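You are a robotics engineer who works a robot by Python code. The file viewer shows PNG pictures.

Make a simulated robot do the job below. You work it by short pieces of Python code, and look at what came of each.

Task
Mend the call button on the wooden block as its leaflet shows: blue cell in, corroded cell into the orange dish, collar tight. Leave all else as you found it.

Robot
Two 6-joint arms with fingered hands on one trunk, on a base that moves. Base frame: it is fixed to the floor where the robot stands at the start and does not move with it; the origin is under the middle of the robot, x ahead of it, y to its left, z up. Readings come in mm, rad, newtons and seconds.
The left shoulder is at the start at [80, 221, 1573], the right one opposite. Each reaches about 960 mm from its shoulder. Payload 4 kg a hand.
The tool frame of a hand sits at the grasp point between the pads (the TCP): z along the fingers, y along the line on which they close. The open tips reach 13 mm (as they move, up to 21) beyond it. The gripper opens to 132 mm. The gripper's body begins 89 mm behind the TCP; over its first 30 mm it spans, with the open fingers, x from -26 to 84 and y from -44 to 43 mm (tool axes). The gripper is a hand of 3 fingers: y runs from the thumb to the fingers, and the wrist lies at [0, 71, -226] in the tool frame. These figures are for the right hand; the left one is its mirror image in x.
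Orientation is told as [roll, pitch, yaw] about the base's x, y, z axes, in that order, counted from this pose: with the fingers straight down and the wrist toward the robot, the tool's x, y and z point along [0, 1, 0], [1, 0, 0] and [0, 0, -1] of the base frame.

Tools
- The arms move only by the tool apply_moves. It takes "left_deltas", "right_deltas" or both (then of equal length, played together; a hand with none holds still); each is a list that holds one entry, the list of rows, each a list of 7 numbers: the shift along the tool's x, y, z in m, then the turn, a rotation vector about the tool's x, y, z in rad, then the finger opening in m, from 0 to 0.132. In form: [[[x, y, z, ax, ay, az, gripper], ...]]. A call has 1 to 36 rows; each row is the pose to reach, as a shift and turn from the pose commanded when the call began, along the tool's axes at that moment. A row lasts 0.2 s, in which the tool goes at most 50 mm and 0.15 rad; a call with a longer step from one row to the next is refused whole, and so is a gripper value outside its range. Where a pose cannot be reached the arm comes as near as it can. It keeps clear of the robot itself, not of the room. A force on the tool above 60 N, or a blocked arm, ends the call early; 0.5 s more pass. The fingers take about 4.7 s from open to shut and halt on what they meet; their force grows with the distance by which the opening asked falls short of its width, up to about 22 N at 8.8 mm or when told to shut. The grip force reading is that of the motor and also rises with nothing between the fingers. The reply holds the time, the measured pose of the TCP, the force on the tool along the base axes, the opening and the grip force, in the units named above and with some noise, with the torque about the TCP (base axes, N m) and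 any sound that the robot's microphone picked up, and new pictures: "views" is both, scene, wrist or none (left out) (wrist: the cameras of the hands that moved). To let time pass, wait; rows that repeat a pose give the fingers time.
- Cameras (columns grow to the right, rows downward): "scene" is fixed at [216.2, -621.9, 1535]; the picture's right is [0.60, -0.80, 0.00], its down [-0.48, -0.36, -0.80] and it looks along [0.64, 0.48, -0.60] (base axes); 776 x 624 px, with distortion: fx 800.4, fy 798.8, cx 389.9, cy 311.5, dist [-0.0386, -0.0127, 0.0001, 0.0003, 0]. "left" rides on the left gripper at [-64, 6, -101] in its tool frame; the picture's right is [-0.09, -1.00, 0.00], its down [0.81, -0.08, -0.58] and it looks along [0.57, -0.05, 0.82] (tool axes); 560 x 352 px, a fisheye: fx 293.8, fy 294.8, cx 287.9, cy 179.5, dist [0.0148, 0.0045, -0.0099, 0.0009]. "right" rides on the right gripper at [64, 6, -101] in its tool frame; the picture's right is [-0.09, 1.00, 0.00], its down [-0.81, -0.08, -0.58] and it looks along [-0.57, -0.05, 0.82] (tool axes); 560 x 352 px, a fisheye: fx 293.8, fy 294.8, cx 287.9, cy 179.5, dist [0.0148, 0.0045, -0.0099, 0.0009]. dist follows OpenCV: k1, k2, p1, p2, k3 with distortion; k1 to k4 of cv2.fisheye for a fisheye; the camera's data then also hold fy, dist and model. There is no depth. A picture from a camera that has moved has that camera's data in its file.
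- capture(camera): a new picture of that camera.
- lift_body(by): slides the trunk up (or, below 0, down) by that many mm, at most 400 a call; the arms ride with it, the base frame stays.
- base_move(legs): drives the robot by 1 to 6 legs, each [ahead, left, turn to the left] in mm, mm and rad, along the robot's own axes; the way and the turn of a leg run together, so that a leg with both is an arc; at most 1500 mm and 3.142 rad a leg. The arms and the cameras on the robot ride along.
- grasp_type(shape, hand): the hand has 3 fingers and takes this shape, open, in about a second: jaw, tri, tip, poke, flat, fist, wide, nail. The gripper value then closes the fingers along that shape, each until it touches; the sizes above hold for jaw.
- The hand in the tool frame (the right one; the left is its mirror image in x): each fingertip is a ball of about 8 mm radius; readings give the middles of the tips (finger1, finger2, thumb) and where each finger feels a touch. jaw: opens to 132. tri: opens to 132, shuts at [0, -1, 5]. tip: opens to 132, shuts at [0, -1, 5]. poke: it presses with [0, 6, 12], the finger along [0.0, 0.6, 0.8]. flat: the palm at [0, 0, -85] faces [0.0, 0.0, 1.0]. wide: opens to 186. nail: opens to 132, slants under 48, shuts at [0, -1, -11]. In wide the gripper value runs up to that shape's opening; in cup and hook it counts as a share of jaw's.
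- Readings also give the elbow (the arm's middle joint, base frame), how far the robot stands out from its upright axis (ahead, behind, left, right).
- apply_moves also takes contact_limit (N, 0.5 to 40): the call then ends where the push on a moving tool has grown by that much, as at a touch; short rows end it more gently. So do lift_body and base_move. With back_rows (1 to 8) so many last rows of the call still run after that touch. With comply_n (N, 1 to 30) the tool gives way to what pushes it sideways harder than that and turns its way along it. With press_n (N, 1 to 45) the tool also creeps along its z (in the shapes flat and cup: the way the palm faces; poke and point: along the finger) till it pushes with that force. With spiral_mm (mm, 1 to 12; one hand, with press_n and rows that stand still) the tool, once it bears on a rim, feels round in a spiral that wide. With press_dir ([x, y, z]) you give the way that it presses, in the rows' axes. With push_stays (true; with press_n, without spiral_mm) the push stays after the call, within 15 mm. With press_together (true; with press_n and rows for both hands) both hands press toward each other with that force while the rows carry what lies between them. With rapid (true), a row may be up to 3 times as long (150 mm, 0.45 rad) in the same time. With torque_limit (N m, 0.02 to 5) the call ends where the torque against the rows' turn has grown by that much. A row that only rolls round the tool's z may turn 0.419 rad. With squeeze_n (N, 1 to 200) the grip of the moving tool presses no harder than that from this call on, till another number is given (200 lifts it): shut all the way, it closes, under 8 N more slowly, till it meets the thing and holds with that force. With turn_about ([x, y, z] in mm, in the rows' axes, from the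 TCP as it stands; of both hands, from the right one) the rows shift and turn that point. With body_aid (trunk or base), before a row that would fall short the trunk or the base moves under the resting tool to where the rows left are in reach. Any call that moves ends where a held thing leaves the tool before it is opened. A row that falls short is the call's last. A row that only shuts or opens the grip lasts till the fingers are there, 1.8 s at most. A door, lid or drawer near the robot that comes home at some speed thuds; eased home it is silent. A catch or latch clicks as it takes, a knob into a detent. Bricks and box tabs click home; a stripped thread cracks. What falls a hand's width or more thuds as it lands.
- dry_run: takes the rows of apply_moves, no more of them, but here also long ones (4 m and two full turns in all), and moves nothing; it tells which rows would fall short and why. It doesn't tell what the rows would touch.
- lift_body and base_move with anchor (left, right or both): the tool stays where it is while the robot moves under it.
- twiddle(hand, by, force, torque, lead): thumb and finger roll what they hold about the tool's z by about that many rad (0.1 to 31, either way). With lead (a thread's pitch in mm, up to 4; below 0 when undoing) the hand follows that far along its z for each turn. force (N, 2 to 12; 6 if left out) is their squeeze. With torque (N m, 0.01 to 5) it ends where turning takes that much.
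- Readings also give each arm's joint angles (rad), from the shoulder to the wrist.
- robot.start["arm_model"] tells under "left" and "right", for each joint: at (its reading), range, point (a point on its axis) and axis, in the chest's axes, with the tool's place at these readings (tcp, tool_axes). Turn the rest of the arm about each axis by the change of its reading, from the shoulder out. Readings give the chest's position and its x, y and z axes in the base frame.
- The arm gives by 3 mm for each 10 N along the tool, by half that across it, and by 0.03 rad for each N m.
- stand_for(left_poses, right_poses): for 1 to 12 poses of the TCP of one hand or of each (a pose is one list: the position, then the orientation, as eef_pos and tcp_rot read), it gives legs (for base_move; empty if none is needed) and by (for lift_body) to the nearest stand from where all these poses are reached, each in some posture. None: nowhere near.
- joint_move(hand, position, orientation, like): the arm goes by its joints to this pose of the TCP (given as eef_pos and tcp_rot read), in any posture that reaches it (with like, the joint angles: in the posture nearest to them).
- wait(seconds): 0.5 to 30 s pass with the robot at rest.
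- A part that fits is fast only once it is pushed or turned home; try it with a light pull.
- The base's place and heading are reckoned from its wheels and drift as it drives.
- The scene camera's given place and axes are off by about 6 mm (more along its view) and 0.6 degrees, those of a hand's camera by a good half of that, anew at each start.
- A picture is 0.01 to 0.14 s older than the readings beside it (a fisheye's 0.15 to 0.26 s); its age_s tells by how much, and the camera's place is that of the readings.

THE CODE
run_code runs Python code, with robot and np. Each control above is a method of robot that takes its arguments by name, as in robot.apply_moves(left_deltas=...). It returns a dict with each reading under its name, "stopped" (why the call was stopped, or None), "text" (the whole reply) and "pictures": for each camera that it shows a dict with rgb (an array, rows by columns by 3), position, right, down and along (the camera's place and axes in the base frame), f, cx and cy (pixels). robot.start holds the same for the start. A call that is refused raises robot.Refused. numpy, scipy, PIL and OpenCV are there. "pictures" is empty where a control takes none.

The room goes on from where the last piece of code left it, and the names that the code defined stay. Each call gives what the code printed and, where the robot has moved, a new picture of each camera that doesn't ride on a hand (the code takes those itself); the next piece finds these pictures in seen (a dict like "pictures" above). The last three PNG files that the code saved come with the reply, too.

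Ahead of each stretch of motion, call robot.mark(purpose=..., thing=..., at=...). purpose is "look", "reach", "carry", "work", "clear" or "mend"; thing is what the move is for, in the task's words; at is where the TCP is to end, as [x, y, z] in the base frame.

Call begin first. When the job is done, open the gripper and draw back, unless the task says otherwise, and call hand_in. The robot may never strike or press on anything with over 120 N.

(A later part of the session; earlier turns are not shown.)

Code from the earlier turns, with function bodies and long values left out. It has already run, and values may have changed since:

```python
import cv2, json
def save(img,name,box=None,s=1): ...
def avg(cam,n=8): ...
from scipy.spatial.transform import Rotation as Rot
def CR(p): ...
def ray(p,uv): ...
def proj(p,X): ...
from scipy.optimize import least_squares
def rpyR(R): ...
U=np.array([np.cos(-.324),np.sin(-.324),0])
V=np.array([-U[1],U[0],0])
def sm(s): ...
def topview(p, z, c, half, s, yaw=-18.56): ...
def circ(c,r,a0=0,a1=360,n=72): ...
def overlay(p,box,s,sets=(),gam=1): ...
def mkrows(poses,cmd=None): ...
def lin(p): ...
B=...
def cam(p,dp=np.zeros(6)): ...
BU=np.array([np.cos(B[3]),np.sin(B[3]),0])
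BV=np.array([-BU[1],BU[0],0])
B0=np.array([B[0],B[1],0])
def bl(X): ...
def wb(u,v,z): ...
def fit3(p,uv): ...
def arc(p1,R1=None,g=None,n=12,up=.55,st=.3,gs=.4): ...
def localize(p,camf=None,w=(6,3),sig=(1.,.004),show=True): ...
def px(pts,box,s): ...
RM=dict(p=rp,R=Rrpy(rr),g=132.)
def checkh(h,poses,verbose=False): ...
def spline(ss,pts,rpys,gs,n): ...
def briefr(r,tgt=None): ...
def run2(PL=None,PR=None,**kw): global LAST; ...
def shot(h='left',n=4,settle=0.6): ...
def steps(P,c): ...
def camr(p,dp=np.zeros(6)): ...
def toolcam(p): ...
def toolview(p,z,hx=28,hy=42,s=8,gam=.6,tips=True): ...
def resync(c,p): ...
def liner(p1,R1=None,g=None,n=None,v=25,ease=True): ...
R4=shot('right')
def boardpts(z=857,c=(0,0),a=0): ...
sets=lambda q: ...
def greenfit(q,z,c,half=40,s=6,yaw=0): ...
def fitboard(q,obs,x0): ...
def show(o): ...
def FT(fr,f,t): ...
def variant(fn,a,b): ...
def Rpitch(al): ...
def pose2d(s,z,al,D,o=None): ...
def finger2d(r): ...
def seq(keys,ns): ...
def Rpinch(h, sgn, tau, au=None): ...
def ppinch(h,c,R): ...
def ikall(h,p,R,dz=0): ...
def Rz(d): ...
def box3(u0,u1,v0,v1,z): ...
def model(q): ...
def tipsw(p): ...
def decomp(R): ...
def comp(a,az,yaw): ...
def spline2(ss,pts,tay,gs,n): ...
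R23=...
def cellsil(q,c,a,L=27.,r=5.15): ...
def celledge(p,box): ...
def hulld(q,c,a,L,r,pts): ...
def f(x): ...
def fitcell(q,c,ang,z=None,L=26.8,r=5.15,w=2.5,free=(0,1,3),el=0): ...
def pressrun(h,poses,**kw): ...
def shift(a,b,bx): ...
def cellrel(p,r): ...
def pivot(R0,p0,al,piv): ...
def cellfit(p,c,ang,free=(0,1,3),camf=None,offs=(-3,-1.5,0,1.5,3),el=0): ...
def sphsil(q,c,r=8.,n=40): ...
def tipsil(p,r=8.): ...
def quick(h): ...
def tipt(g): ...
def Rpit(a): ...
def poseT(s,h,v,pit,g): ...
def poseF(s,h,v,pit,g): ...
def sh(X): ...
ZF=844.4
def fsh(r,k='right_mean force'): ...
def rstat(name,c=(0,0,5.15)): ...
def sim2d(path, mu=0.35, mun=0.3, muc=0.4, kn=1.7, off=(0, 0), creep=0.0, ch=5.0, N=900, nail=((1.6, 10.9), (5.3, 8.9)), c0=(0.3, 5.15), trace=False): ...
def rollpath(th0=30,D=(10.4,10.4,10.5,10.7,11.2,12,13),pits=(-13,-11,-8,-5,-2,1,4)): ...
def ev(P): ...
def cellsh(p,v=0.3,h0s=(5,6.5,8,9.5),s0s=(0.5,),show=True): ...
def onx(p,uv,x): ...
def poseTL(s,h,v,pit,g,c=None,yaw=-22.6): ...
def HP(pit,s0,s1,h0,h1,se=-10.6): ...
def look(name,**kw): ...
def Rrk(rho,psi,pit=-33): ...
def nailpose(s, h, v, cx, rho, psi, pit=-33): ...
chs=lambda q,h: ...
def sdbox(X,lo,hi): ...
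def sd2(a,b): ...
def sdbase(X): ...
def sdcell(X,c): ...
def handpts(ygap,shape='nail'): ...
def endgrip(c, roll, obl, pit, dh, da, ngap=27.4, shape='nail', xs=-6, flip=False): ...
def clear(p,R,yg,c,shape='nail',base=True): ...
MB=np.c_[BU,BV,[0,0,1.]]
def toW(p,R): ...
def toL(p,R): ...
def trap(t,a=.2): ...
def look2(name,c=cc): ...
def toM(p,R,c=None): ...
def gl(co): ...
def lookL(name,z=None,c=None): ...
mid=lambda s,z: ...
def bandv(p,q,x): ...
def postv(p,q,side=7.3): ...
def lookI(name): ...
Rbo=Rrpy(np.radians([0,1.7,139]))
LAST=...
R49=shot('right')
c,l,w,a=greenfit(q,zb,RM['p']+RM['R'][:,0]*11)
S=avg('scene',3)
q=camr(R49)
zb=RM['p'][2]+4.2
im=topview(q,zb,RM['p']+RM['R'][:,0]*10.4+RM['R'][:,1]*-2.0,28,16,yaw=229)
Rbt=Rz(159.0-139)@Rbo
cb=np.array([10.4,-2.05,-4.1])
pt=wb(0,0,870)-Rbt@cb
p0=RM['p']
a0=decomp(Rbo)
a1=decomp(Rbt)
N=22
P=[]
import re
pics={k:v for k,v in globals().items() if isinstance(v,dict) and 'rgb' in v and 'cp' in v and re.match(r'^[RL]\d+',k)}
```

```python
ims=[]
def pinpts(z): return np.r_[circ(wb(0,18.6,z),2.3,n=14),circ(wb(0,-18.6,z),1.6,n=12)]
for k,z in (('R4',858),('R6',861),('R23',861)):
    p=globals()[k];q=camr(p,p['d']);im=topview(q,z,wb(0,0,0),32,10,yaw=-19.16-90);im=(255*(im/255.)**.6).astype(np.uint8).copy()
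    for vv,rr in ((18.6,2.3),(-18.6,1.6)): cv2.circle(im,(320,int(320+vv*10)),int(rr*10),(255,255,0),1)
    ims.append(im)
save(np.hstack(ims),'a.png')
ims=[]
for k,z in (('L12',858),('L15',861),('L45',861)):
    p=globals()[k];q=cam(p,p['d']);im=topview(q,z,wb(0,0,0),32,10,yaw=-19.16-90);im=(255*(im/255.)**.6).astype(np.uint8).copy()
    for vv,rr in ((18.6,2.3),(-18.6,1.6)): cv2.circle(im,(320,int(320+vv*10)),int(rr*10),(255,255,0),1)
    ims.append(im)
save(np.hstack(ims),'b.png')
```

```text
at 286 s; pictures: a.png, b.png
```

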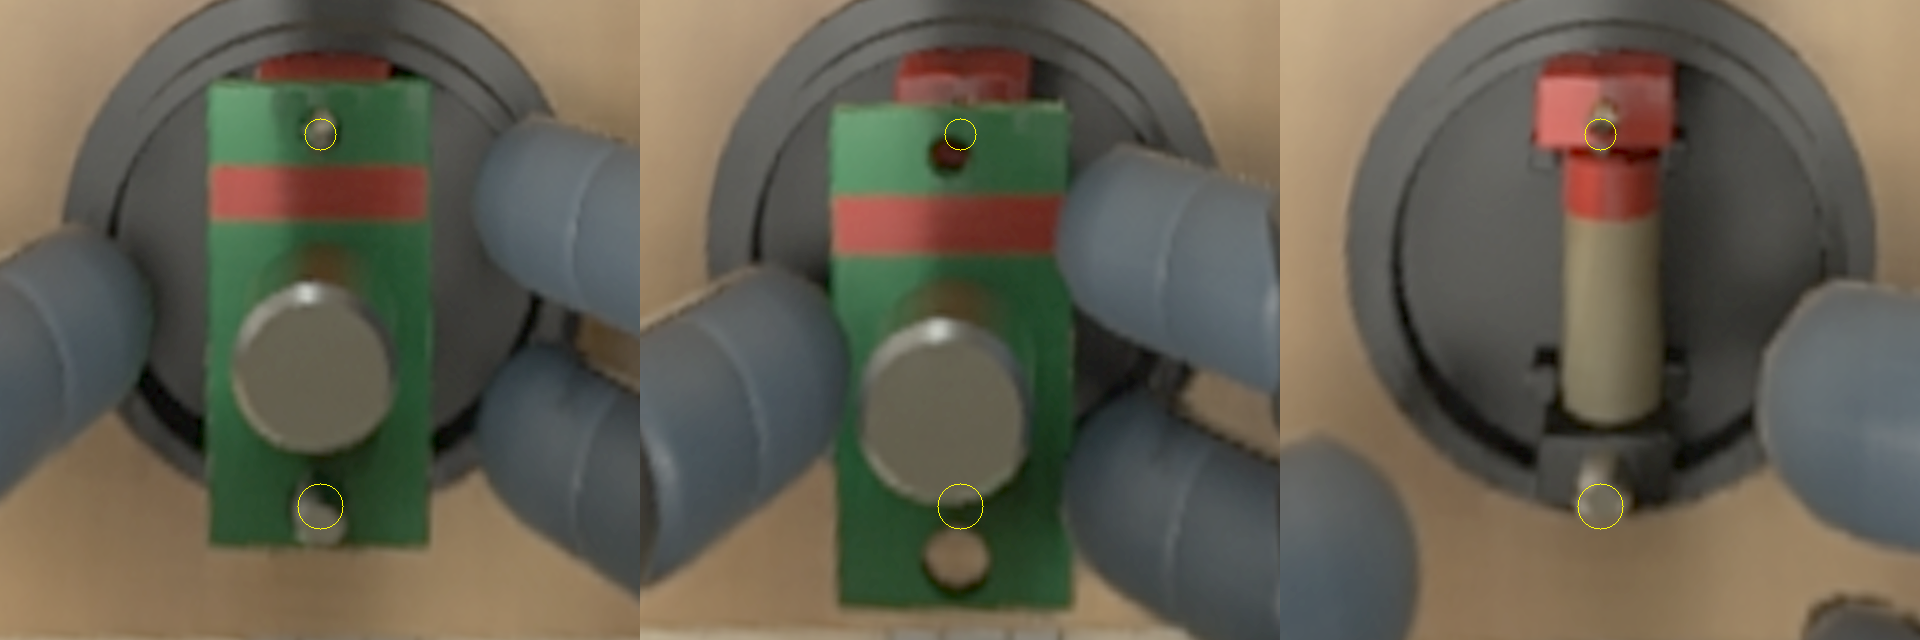

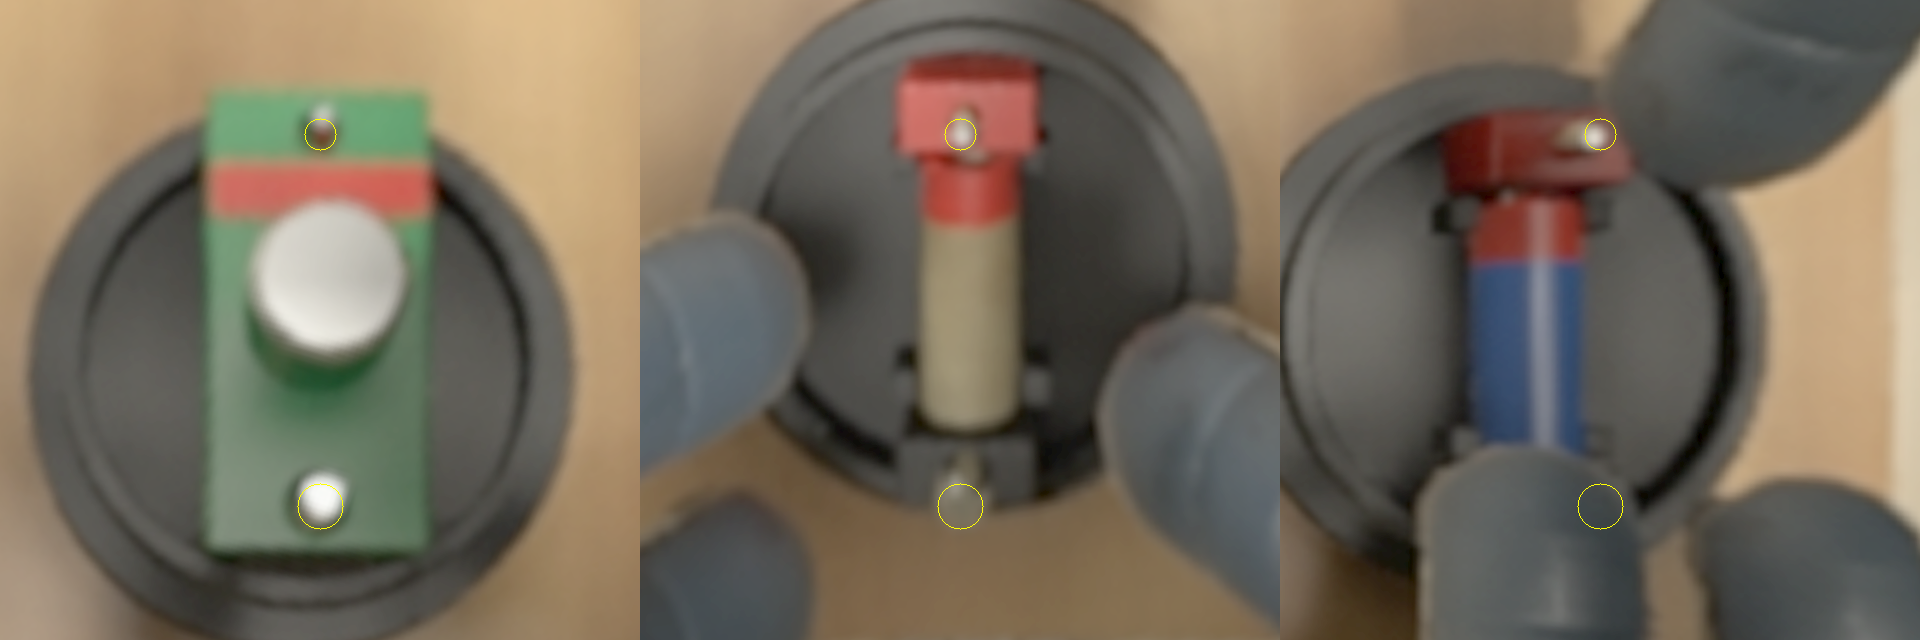

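```python
Rbt=Rz(160.4-139)@Rbo;cb=np.array([10.45,-2.15,-4.1])
pt=wb(0,0,870)-Rbt@cb;p0=RM['p'].copy()
N=20;P=[]
for i in range(1,N+1):
    t=i/N;s=sm(t);z=p0[2]+(pt[2]-p0[2])*sm(t/0.55)
    P.append((np.r_[(p0+(pt-p0)*s)[:2],z],Rz(21.4*s)@Rbo,5.0))
robot.mark(purpose='carry',thing='green board',at=[round(pt[0],1),round(pt[1],1),854.0])
r=run2(None,P)
R50=shot('right',6);q=localize(R50,camr)
def bview(p,name,z=None,s=12,half=36):
    q=camr(p,p['d']);Rw=Rot.from_rotvec(p['d'][3:]).as_matrix()@p['cR'];c=p['cp']+p['d'][:3]+Rw@cb
    print('board centre (block)',bl(c),'holes',bl(c+Rw@Rz(-0.38)@[18.6,0,0]),bl(c-Rw@Rz(-0.38)@[18.6,0,0]))
    im=topview(q,z or c[2],wb(0,0,0),half,s,yaw=-19.16-90);im=(255*(im/255.)**.6).astype(np.uint8).copy();m=half*s
    for vv,rr in ((18.6,2.3),(-18.6,1.6)): cv2.circle(im,(int(m*16-8),int((m+vv*s)*16-8)),int(rr*s*16),(255,255,0),1,cv2.LINE_AA,4)
    save(im,name)
bview(R50,'b.png');save(R50['rgb'],'a.png',s=2)
S=avg('scene',4);save(S['rgb'],'c.png',box=(370,280,530,420),s=6)
```

```text
R t 290.3 stop None pos [900.1, -182.6, 863.7] rot [  0.2   1.9 160.3] F [1.4, 0.1, 0.0] T [-0.01, 0.02, 0.0] gap 13.6 gf 3.2 tips [[12.1, 14.4, -11.5], [-11.5, 13.8, -10.8], [0.5, -14.5, -13.3]] trunk [-790.0, 50.0]
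    {'right_touch': [[10.9, 8.8, -3.9], [-9.9, 10.0, -4.0], [-0.1, -12.9, -3.2]], "right joints allow a turn about the tool's z of": [1.571, -0.698]}
    meas-cmd [-6.1  0.2 -2.1] [-0.25 -0.18 -0.09]
loc 18 [ 0  0 16  2] [-2.202 -0.027  0.646] [-0.001  0.022 -0.28 ]
board centre (block) [ -2.121  -0.757 870.647] holes [ -2.232 -19.357 870.653] [ -2.01   17.843 870.641]
at 290 s; pictures: scene, b.png, a.png, c.png
```

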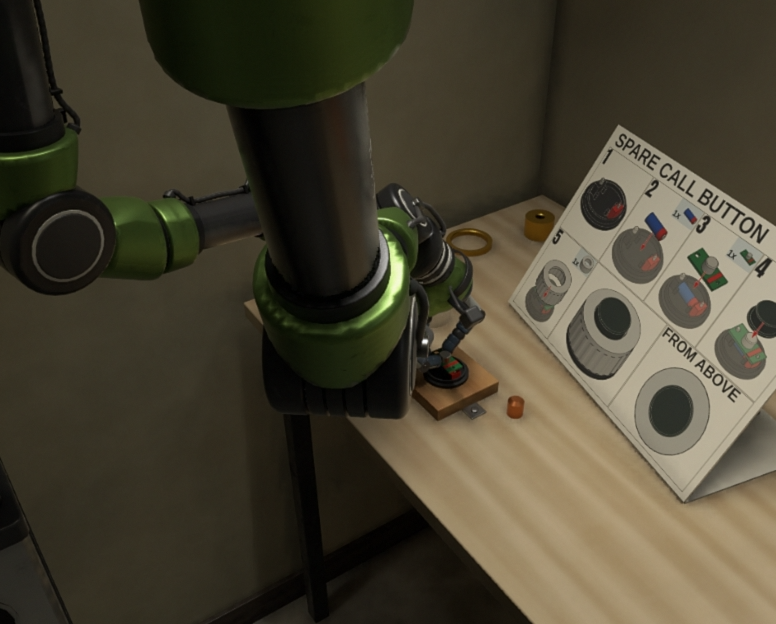

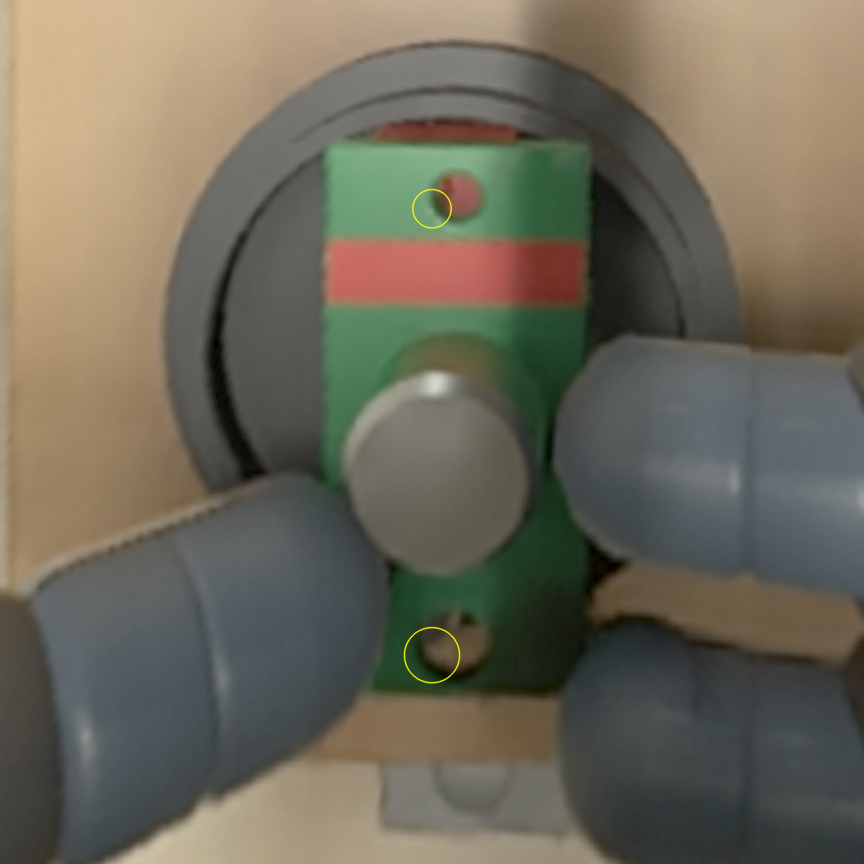

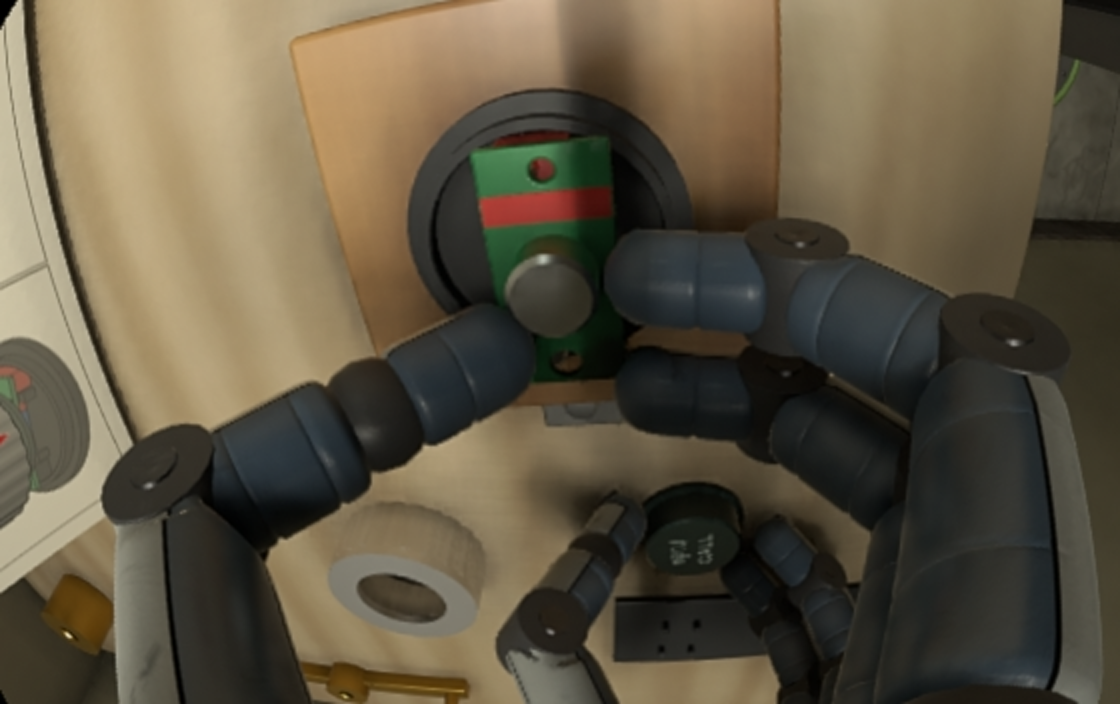

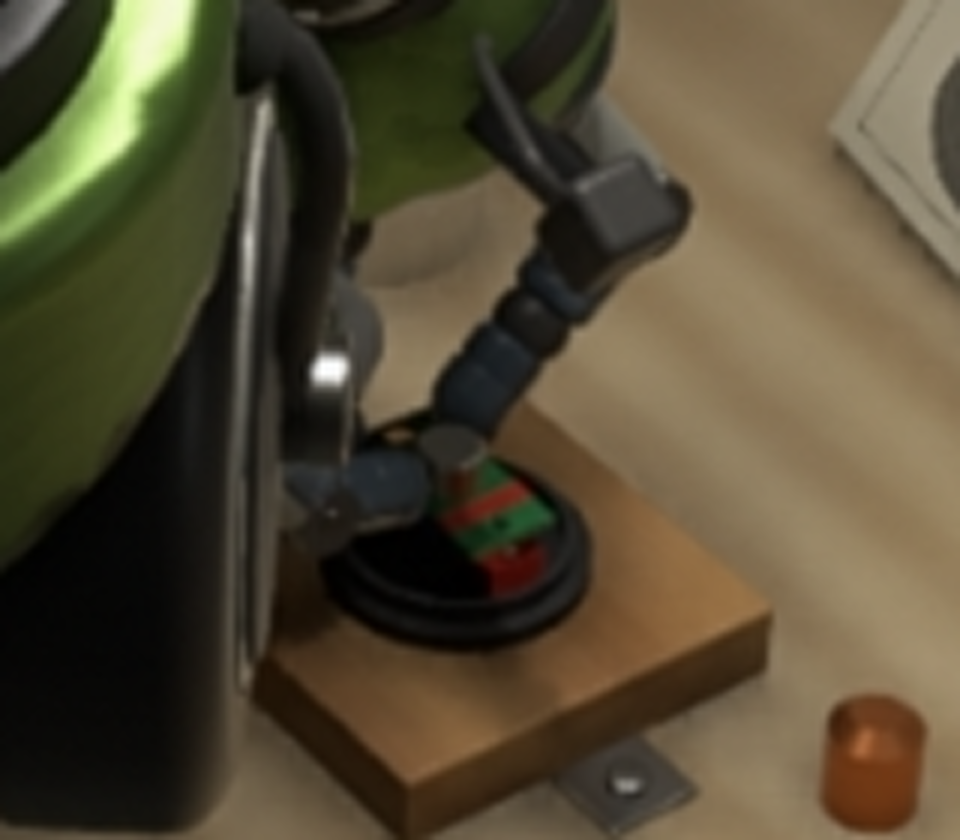

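```python
from scipy.ndimage import map_coordinates,gaussian_filter1d
def mpts():
    X=[];Nn=[];K=[]
    for k in range(4):
        a=B[3]+k*np.pi/2;n=np.array([np.cos(a),np.sin(a),0]);t=np.array([-n[1],n[0],0])
        for s in np.arange(-46,47,3.): X.append(np.r_[B[:3]]+n*B[4]+t*s);Nn.append(n);K.append(k)
    for k,(rr,z) in enumerate(((RBO,844.4),(RBI,848.9))):
        for a in np.radians(np.arange(0,360,5)):
            n=np.array([np.cos(a),np.sin(a),0]);X.append(wb(0,0,z)+n*rr);Nn.append(n);K.append(4+k)
    return np.array(X),np.array(Nn),np.array(K)
RBO,RBI=29.5,23.5
X_,N_,K_=mpts()
save(np.vstack([overlay(camr(p,p['d']),(130,0,410,230),4,[proj(camr(p,p['d']),X_)],gam=.7) for p in (R4,R50)]),'a.png')
```

```text
at 290 s; pictures: a.png
```

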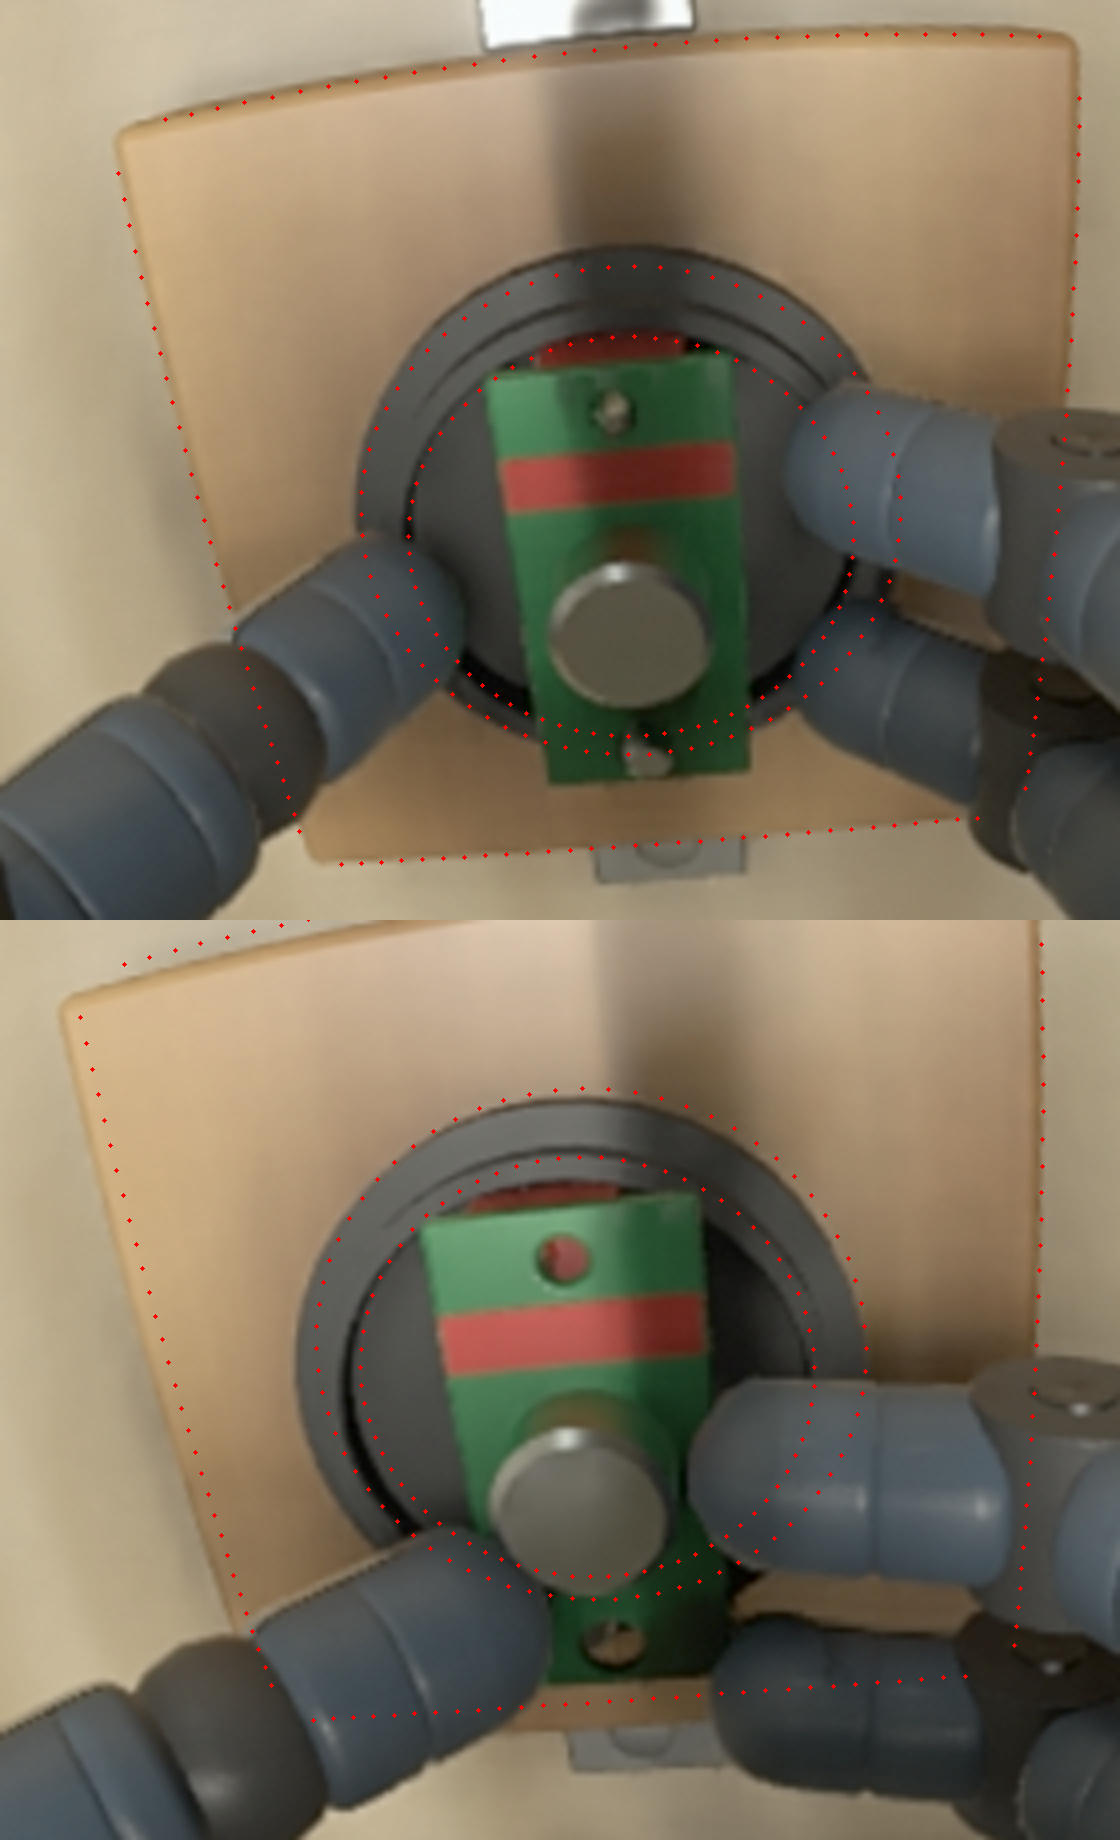

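```python
def profs(q,X,Nn,ts):
    Y=X[:,None,:]+Nn[:,None,:]*ts[None,:,None];uv=proj(q,Y.reshape(-1,3));im=q['rgb'].astype(float)
    v=np.stack([map_coordinates(im[...,c],[uv[:,1],uv[:,0]],order=3,mode='constant',cval=np.nan) for c in range(3)],-1)
    return v.reshape(len(X),len(ts),3)
def badp(v):
    r,g,b=v[...,0],v[...,1],v[...,2]
    return np.isnan(r)|((b>r*1.15+3)&(b>25))|((g>1.2*r+3)&(g>1.15*b+3))
def match(p,ref,d,w,camf=camr,reff=camr):
    st=.1;t0=np.arange(-20,21)*st;m=int(w/st);t1=np.arange(-20-m,21+m)*st
    A=profs(reff(ref,ref['d']),X_,N_,t0);q=camf(p,d);Bq=profs(q,X_,N_,t1);out=[]
    for i in range(len(X_)):
        if badp(A[i]).any(): continue
        a=np.gradient(np.log(np.maximum(A[i],0)+15),axis=0);b=np.gradient(np.log(np.maximum(np.nan_to_num(Bq[i]),0)+15),axis=0);bad=badp(Bq[i])
        W=np.lib.stride_tricks.sliding_window_view(b,41,axis=0).transpose(0,2,1)
        c=(W*a).sum((1,2))/np.sqrt((W*W).sum((1,2))*(a*a).sum()+1e-12);j=c.argmax()
        if c[j]<.88 or j in(0,len(c)-1) or bad[j:j+41].any(): continue
        out.append((i,(j-m)*st,c[j]))
    o=np.array(out);I=o[:,0].astype(int)
    return I,proj(q,X_[I]+N_[I]*o[:,1:2])
def loc2(p,ref,d0=None,camf=camr,reff=camr,ws=(7,2,1),sig=(4,.002),show=True):
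    d=np.zeros(6) if d0 is None else np.array(d0,float)
    for w in ws:
        I,uv=match(p,ref,d,w,camf,reff);dc=ray(p,uv)@CR(p)
        def e_(d):
            q=camf(p,d);D=dc@np.stack([q['right'],q['down'],q['along']]);Y=q['position']+D*((X_[I,2]-q['position'][2])/D[:,2])[:,None]
            return ((Y-X_[I])*N_[I]).sum(1)
        def f(d):
            e=e_(d)/.25;return np.r_[np.sign(e)*np.sqrt(np.log1p(e*e)),d[:3]/sig[0],d[3:5]/sig[1],d[5]/.01]
        d=least_squares(lambda d:np.r_[e_(d),d[:3]/4,d[3:]/.002],d,loss='soft_l1',x_scale='jac').x if w>3 else d
        d=least_squares(f,d,x_scale='jac').x
    if show: print('loc2',np.bincount(K_[I],minlength=6),'d',d[:3],np.degrees(d[3:]),'res',np.median(abs(e_(d))).round(3),[np.median(e_(d)[K_[I]==k]).round(2) for k in np.unique(K_[I])])
    p['d']=d;return d,uv
d,uv=loc2(R50,R23);d,uv=loc2(R50,R4)
save(overlay(camr(R50,d),(130,0,410,230),4,[proj(camr(R50,d),X_),uv],gam=.7),'a.png');bview(R50,'b.png')
print(R4['tcp']-R4['cp']-R4['d'][:3],R23['tcp']-R23['cp']-R23['d'][:3],R50['tcp']-R50['cp']-d[:3],np.degrees(R4['d'][3:]))
```

```text
loc2 [24  7 14  7 37 18] d [-4.041 -1.725 -3.056] [ 0.051 -0.032 -0.163] res 0.099 [np.float64(0.01), np.float64(-0.19), np.float64(0.0), np.float64(-0.12), np.float64(0.01), np.float64(-0.11)]
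loc2 [16  7 11  7 22 10] d [-4.053 -1.785 -2.685] [ 0.058 -0.01  -0.276] res 0.095 [np.float64(0.01), np.float64(-0.13), np.float64(0.08), np.float64(-0.22), np.float64(0.01), np.float64(0.04)]
board centre (block) [ -3.292  -3.03  867.304] holes [ -3.402 -21.63  867.288] [ -3.182  15.57  867.319]
[-2.319 -0.186  1.655] [-1.293  0.679 -0.086] [-2.002  1.991  0.547] [ 0.03  -0.03  -0.141]
at 290 s; pictures: a.png, b.png
```

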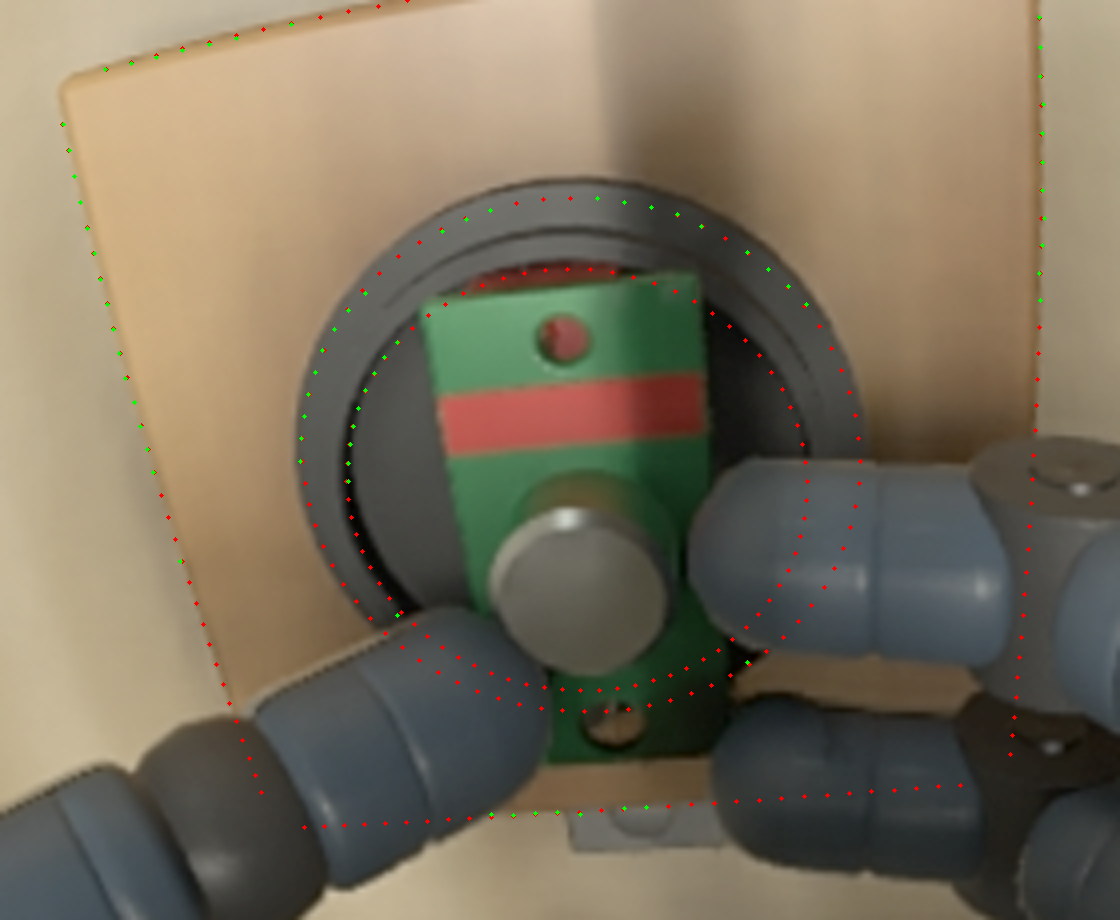

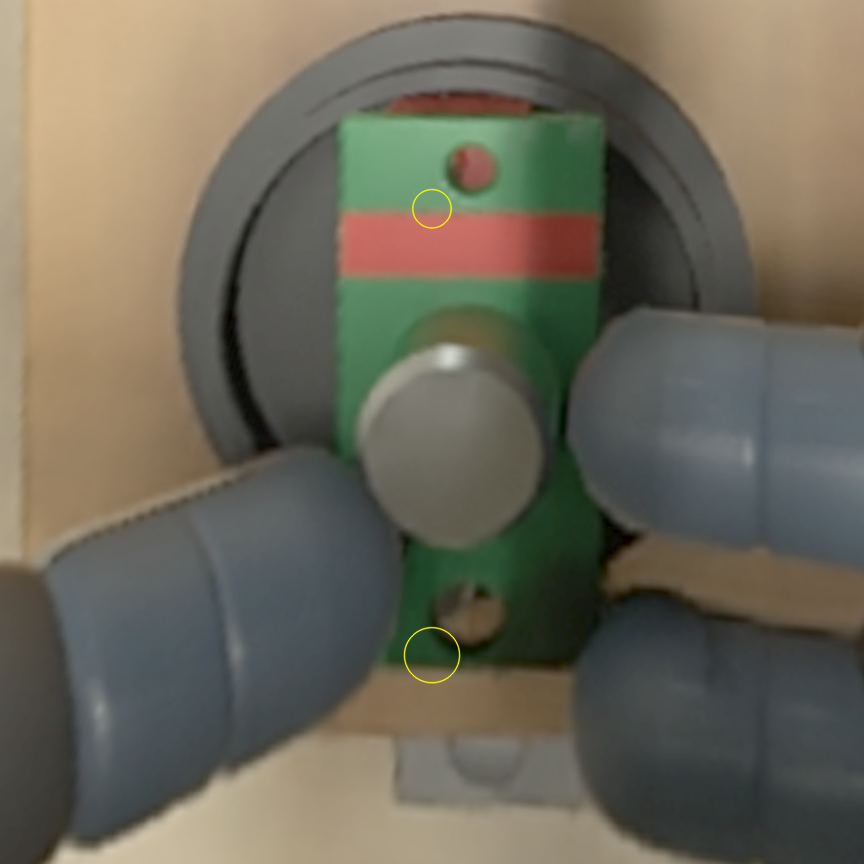

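```python
resync(RM,R50)
cb=np.array([10.7,-2.2,-4.1])
Rt=Rz(0.0)@RM['R'];pt=wb(0,0,865.0)-Rt@cb
r=run2(None,liner(pt,Rt,n=3))
R51=shot('right',6);d,uv=loc2(R51,R23,ws=(4,2,1));d,uv=loc2(R51,R4,ws=(4,2,1));bview(R51,'b.png',s=16,half=30)
save(np.hstack([p['rgb'][60:200,225:325] for p in (R49,R50,R51)]),'a.png',s=6)
S=avg('scene',6);save(S['rgb'],'c.png',box=(410,335,490,405),s=12)
```

```text
R t 291.3 stop None pos [904.4, -181.1, 861.8] rot [  0.2   1.9 160.3] F [0.0, 0.5, 0.1] T [0.02, 0.01, -0.01] gap 13.6 gf 2.7 tips [[12.1, 14.4, -11.5], [-11.5, 13.8, -10.8], [0.5, -14.5, -13.3]] trunk [-790.0, 50.0]
    {'right_touch': [[10.2, 8.7, -3.8], [-10.1, 8.7, -3.7], [1.0, -12.8, -2.7]], "right joints allow a turn about the tool's z of": [1.396, -0.698]}
    meas-cmd [-1.8  1.5  1. ] [-0.25 -0.18  0.18]
loc2 [20  6 15  2 42 23] d [-0.754  1.118  0.377] [ 0.108 -0.049  0.255] res 0.097 [np.float64(-0.01), np.float64(-0.3), np.float64(0.1), np.float64(-0.21), np.float64(-0.01), np.float64(-0.0)]
loc2 [15  4 11  2 19 10] d [-0.798  0.998  0.575] [ 0.039 -0.038  0.202] res 0.092 [np.float64(0.0), np.float64(-0.19), np.float64(0.01), np.float64(-0.15), np.float64(0.02), np.float64(-0.01)]
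board centre (block) [ -1.045   0.684 865.566] holes [ -1.09  -17.916 865.554] [ -1.001  19.284 865.579]
at 291 s; pictures: scene, b.png, a.png, c.png
```

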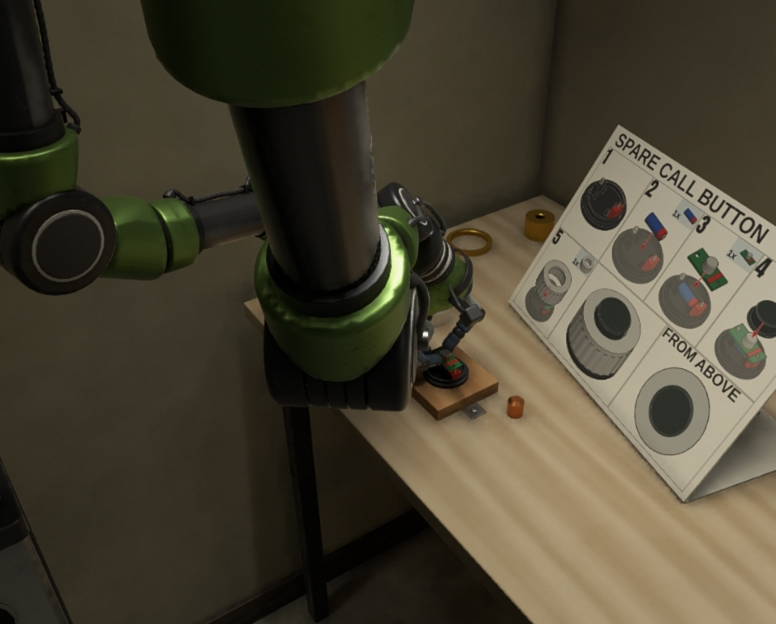

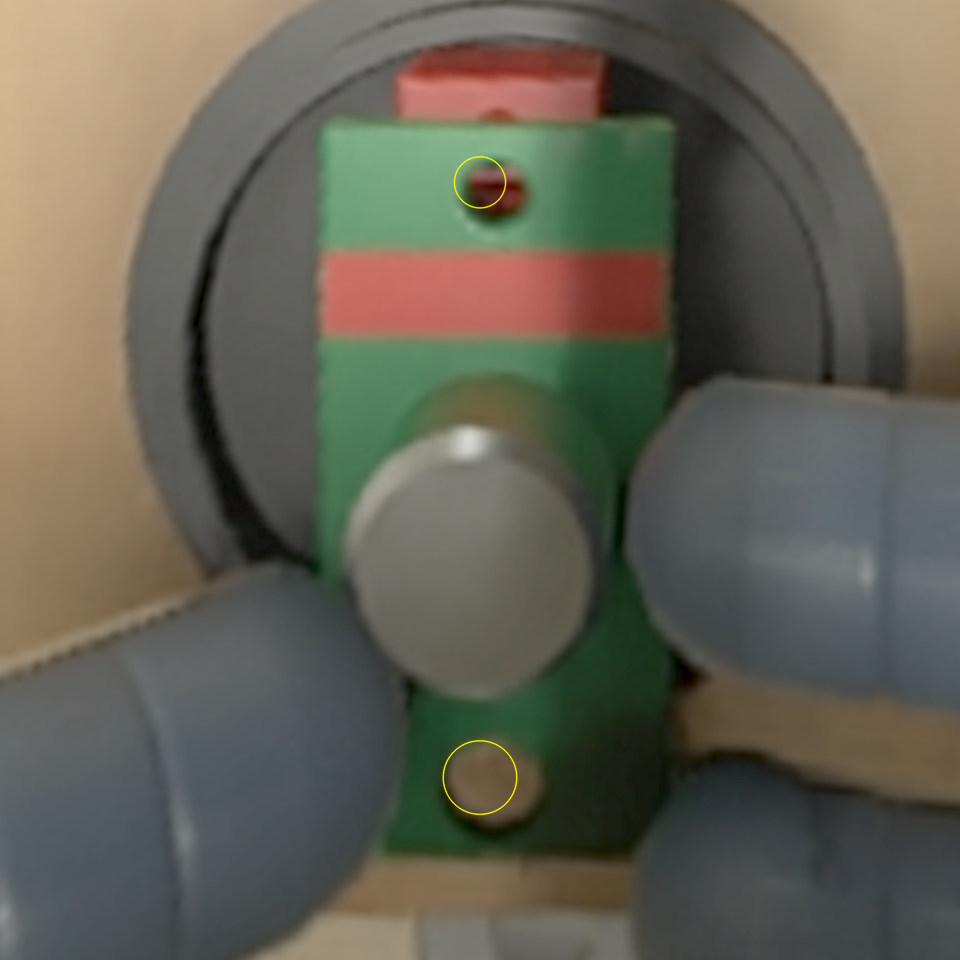

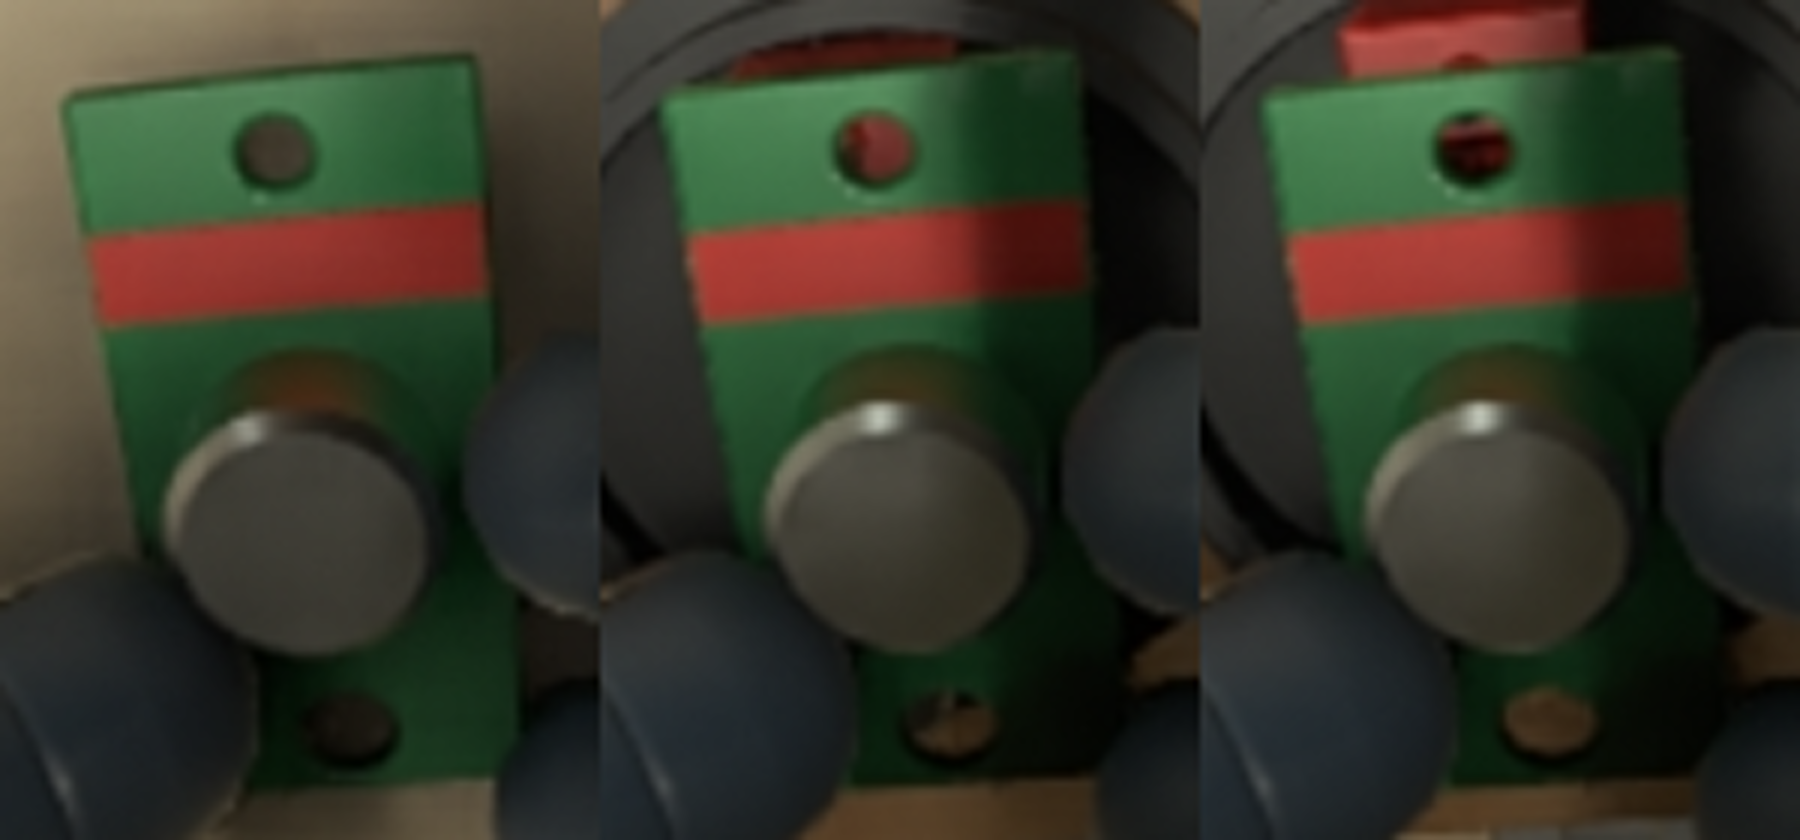

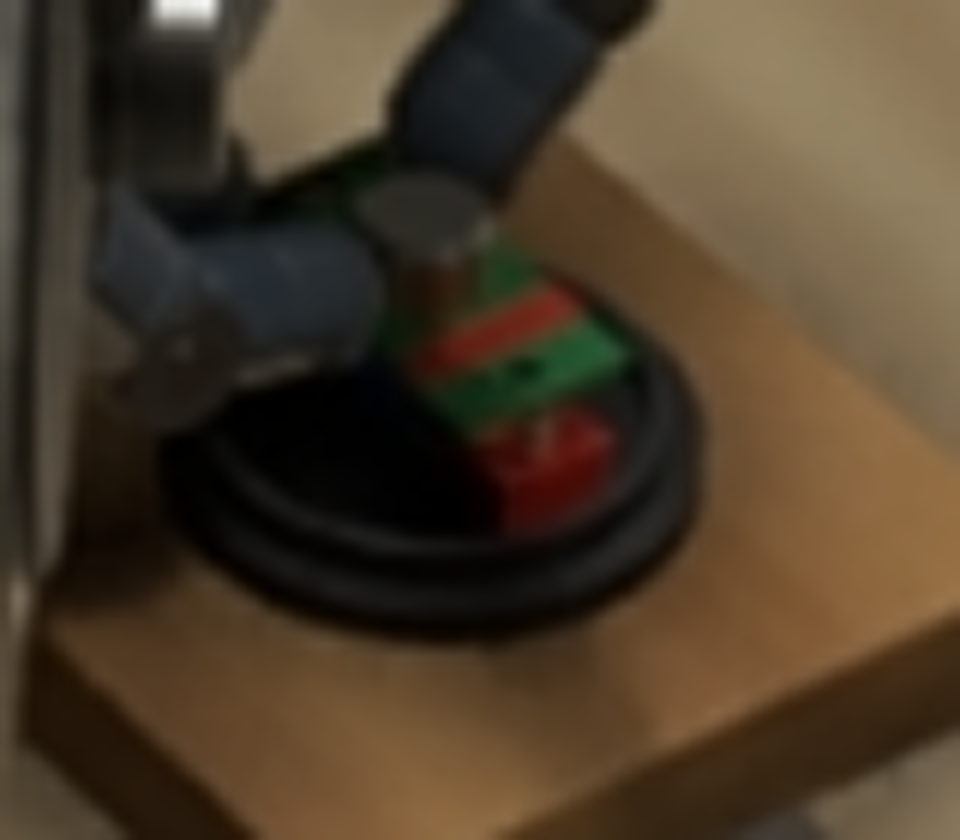

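```python
j0=np.array(LAST['right_joint angles'])
resync(RM,R51);cb=np.array([10.9,-2.3,-4.1])
pt=wb(0,0,863.5)-RM['R']@cb;print(MB.T@(pt-RM['p']))
r=run2(None,liner(pt,n=3));print(j0,r['right_joint angles'])
R52=shot('right',6);d,uv=loc2(R52,R23,ws=(4,2,1));d,uv=loc2(R52,R4,ws=(4,2,1));bview(R52,'b.png',s=16,half=30)
save(np.hstack([p['rgb'][40:200,225:325] for p in (R51,R52)]),'a.png',s=6)
```

```text
[ 0.945 -0.487 -2.078]
R t 292.0 stop None pos [905.5, -181.3, 861.5] rot [  0.2   1.9 160.3] F [0.1, 0.1, 0.1] T [0.02, -0.02, 0.0] gap 13.6 gf 3.1 tips [[12.1, 14.4, -11.5], [-11.5, 13.8, -10.8], [0.5, -14.5, -13.3]] trunk [-790.0, 50.0]
    {'right_touch': [[11.2, 8.5, -3.5], [-10.4, 9.1, -2.9], [0.7, -13.0, -3.8]], "right joints allow a turn about the tool's z of": [1.396, -0.698]}
    meas-cmd [-0.7  1.   2.2] [-0.25 -0.18 -0.02]
[-0.876  0.276  0.     1.107 -0.679 -0.993 -1.969] [-0.873, 0.279, 0.0, 1.098, -0.681, -0.988, -1.965]
loc2 [24  4 15  0 41 27] d [0.651 1.399 1.277] [ 0.026 -0.094 -0.059] res 0.099 [np.float64(-0.0), np.float64(-0.25), np.float64(0.1), np.float64(0.0), np.float64(0.0)]
loc2 [16  5 10  0 21 11] d [0.571 1.302 1.587] [ 0.049 -0.017  0.044] res 0.096 [np.float64(0.01), np.float64(-0.36), np.float64(0.01), np.float64(-0.01), np.float64(-0.01)]
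board centre (block) [  0.12    1.415 865.078] holes [  0.09  -17.185 865.064] [  0.15   20.015 865.091]
at 292 s; pictures: scene, b.png, a.png
```

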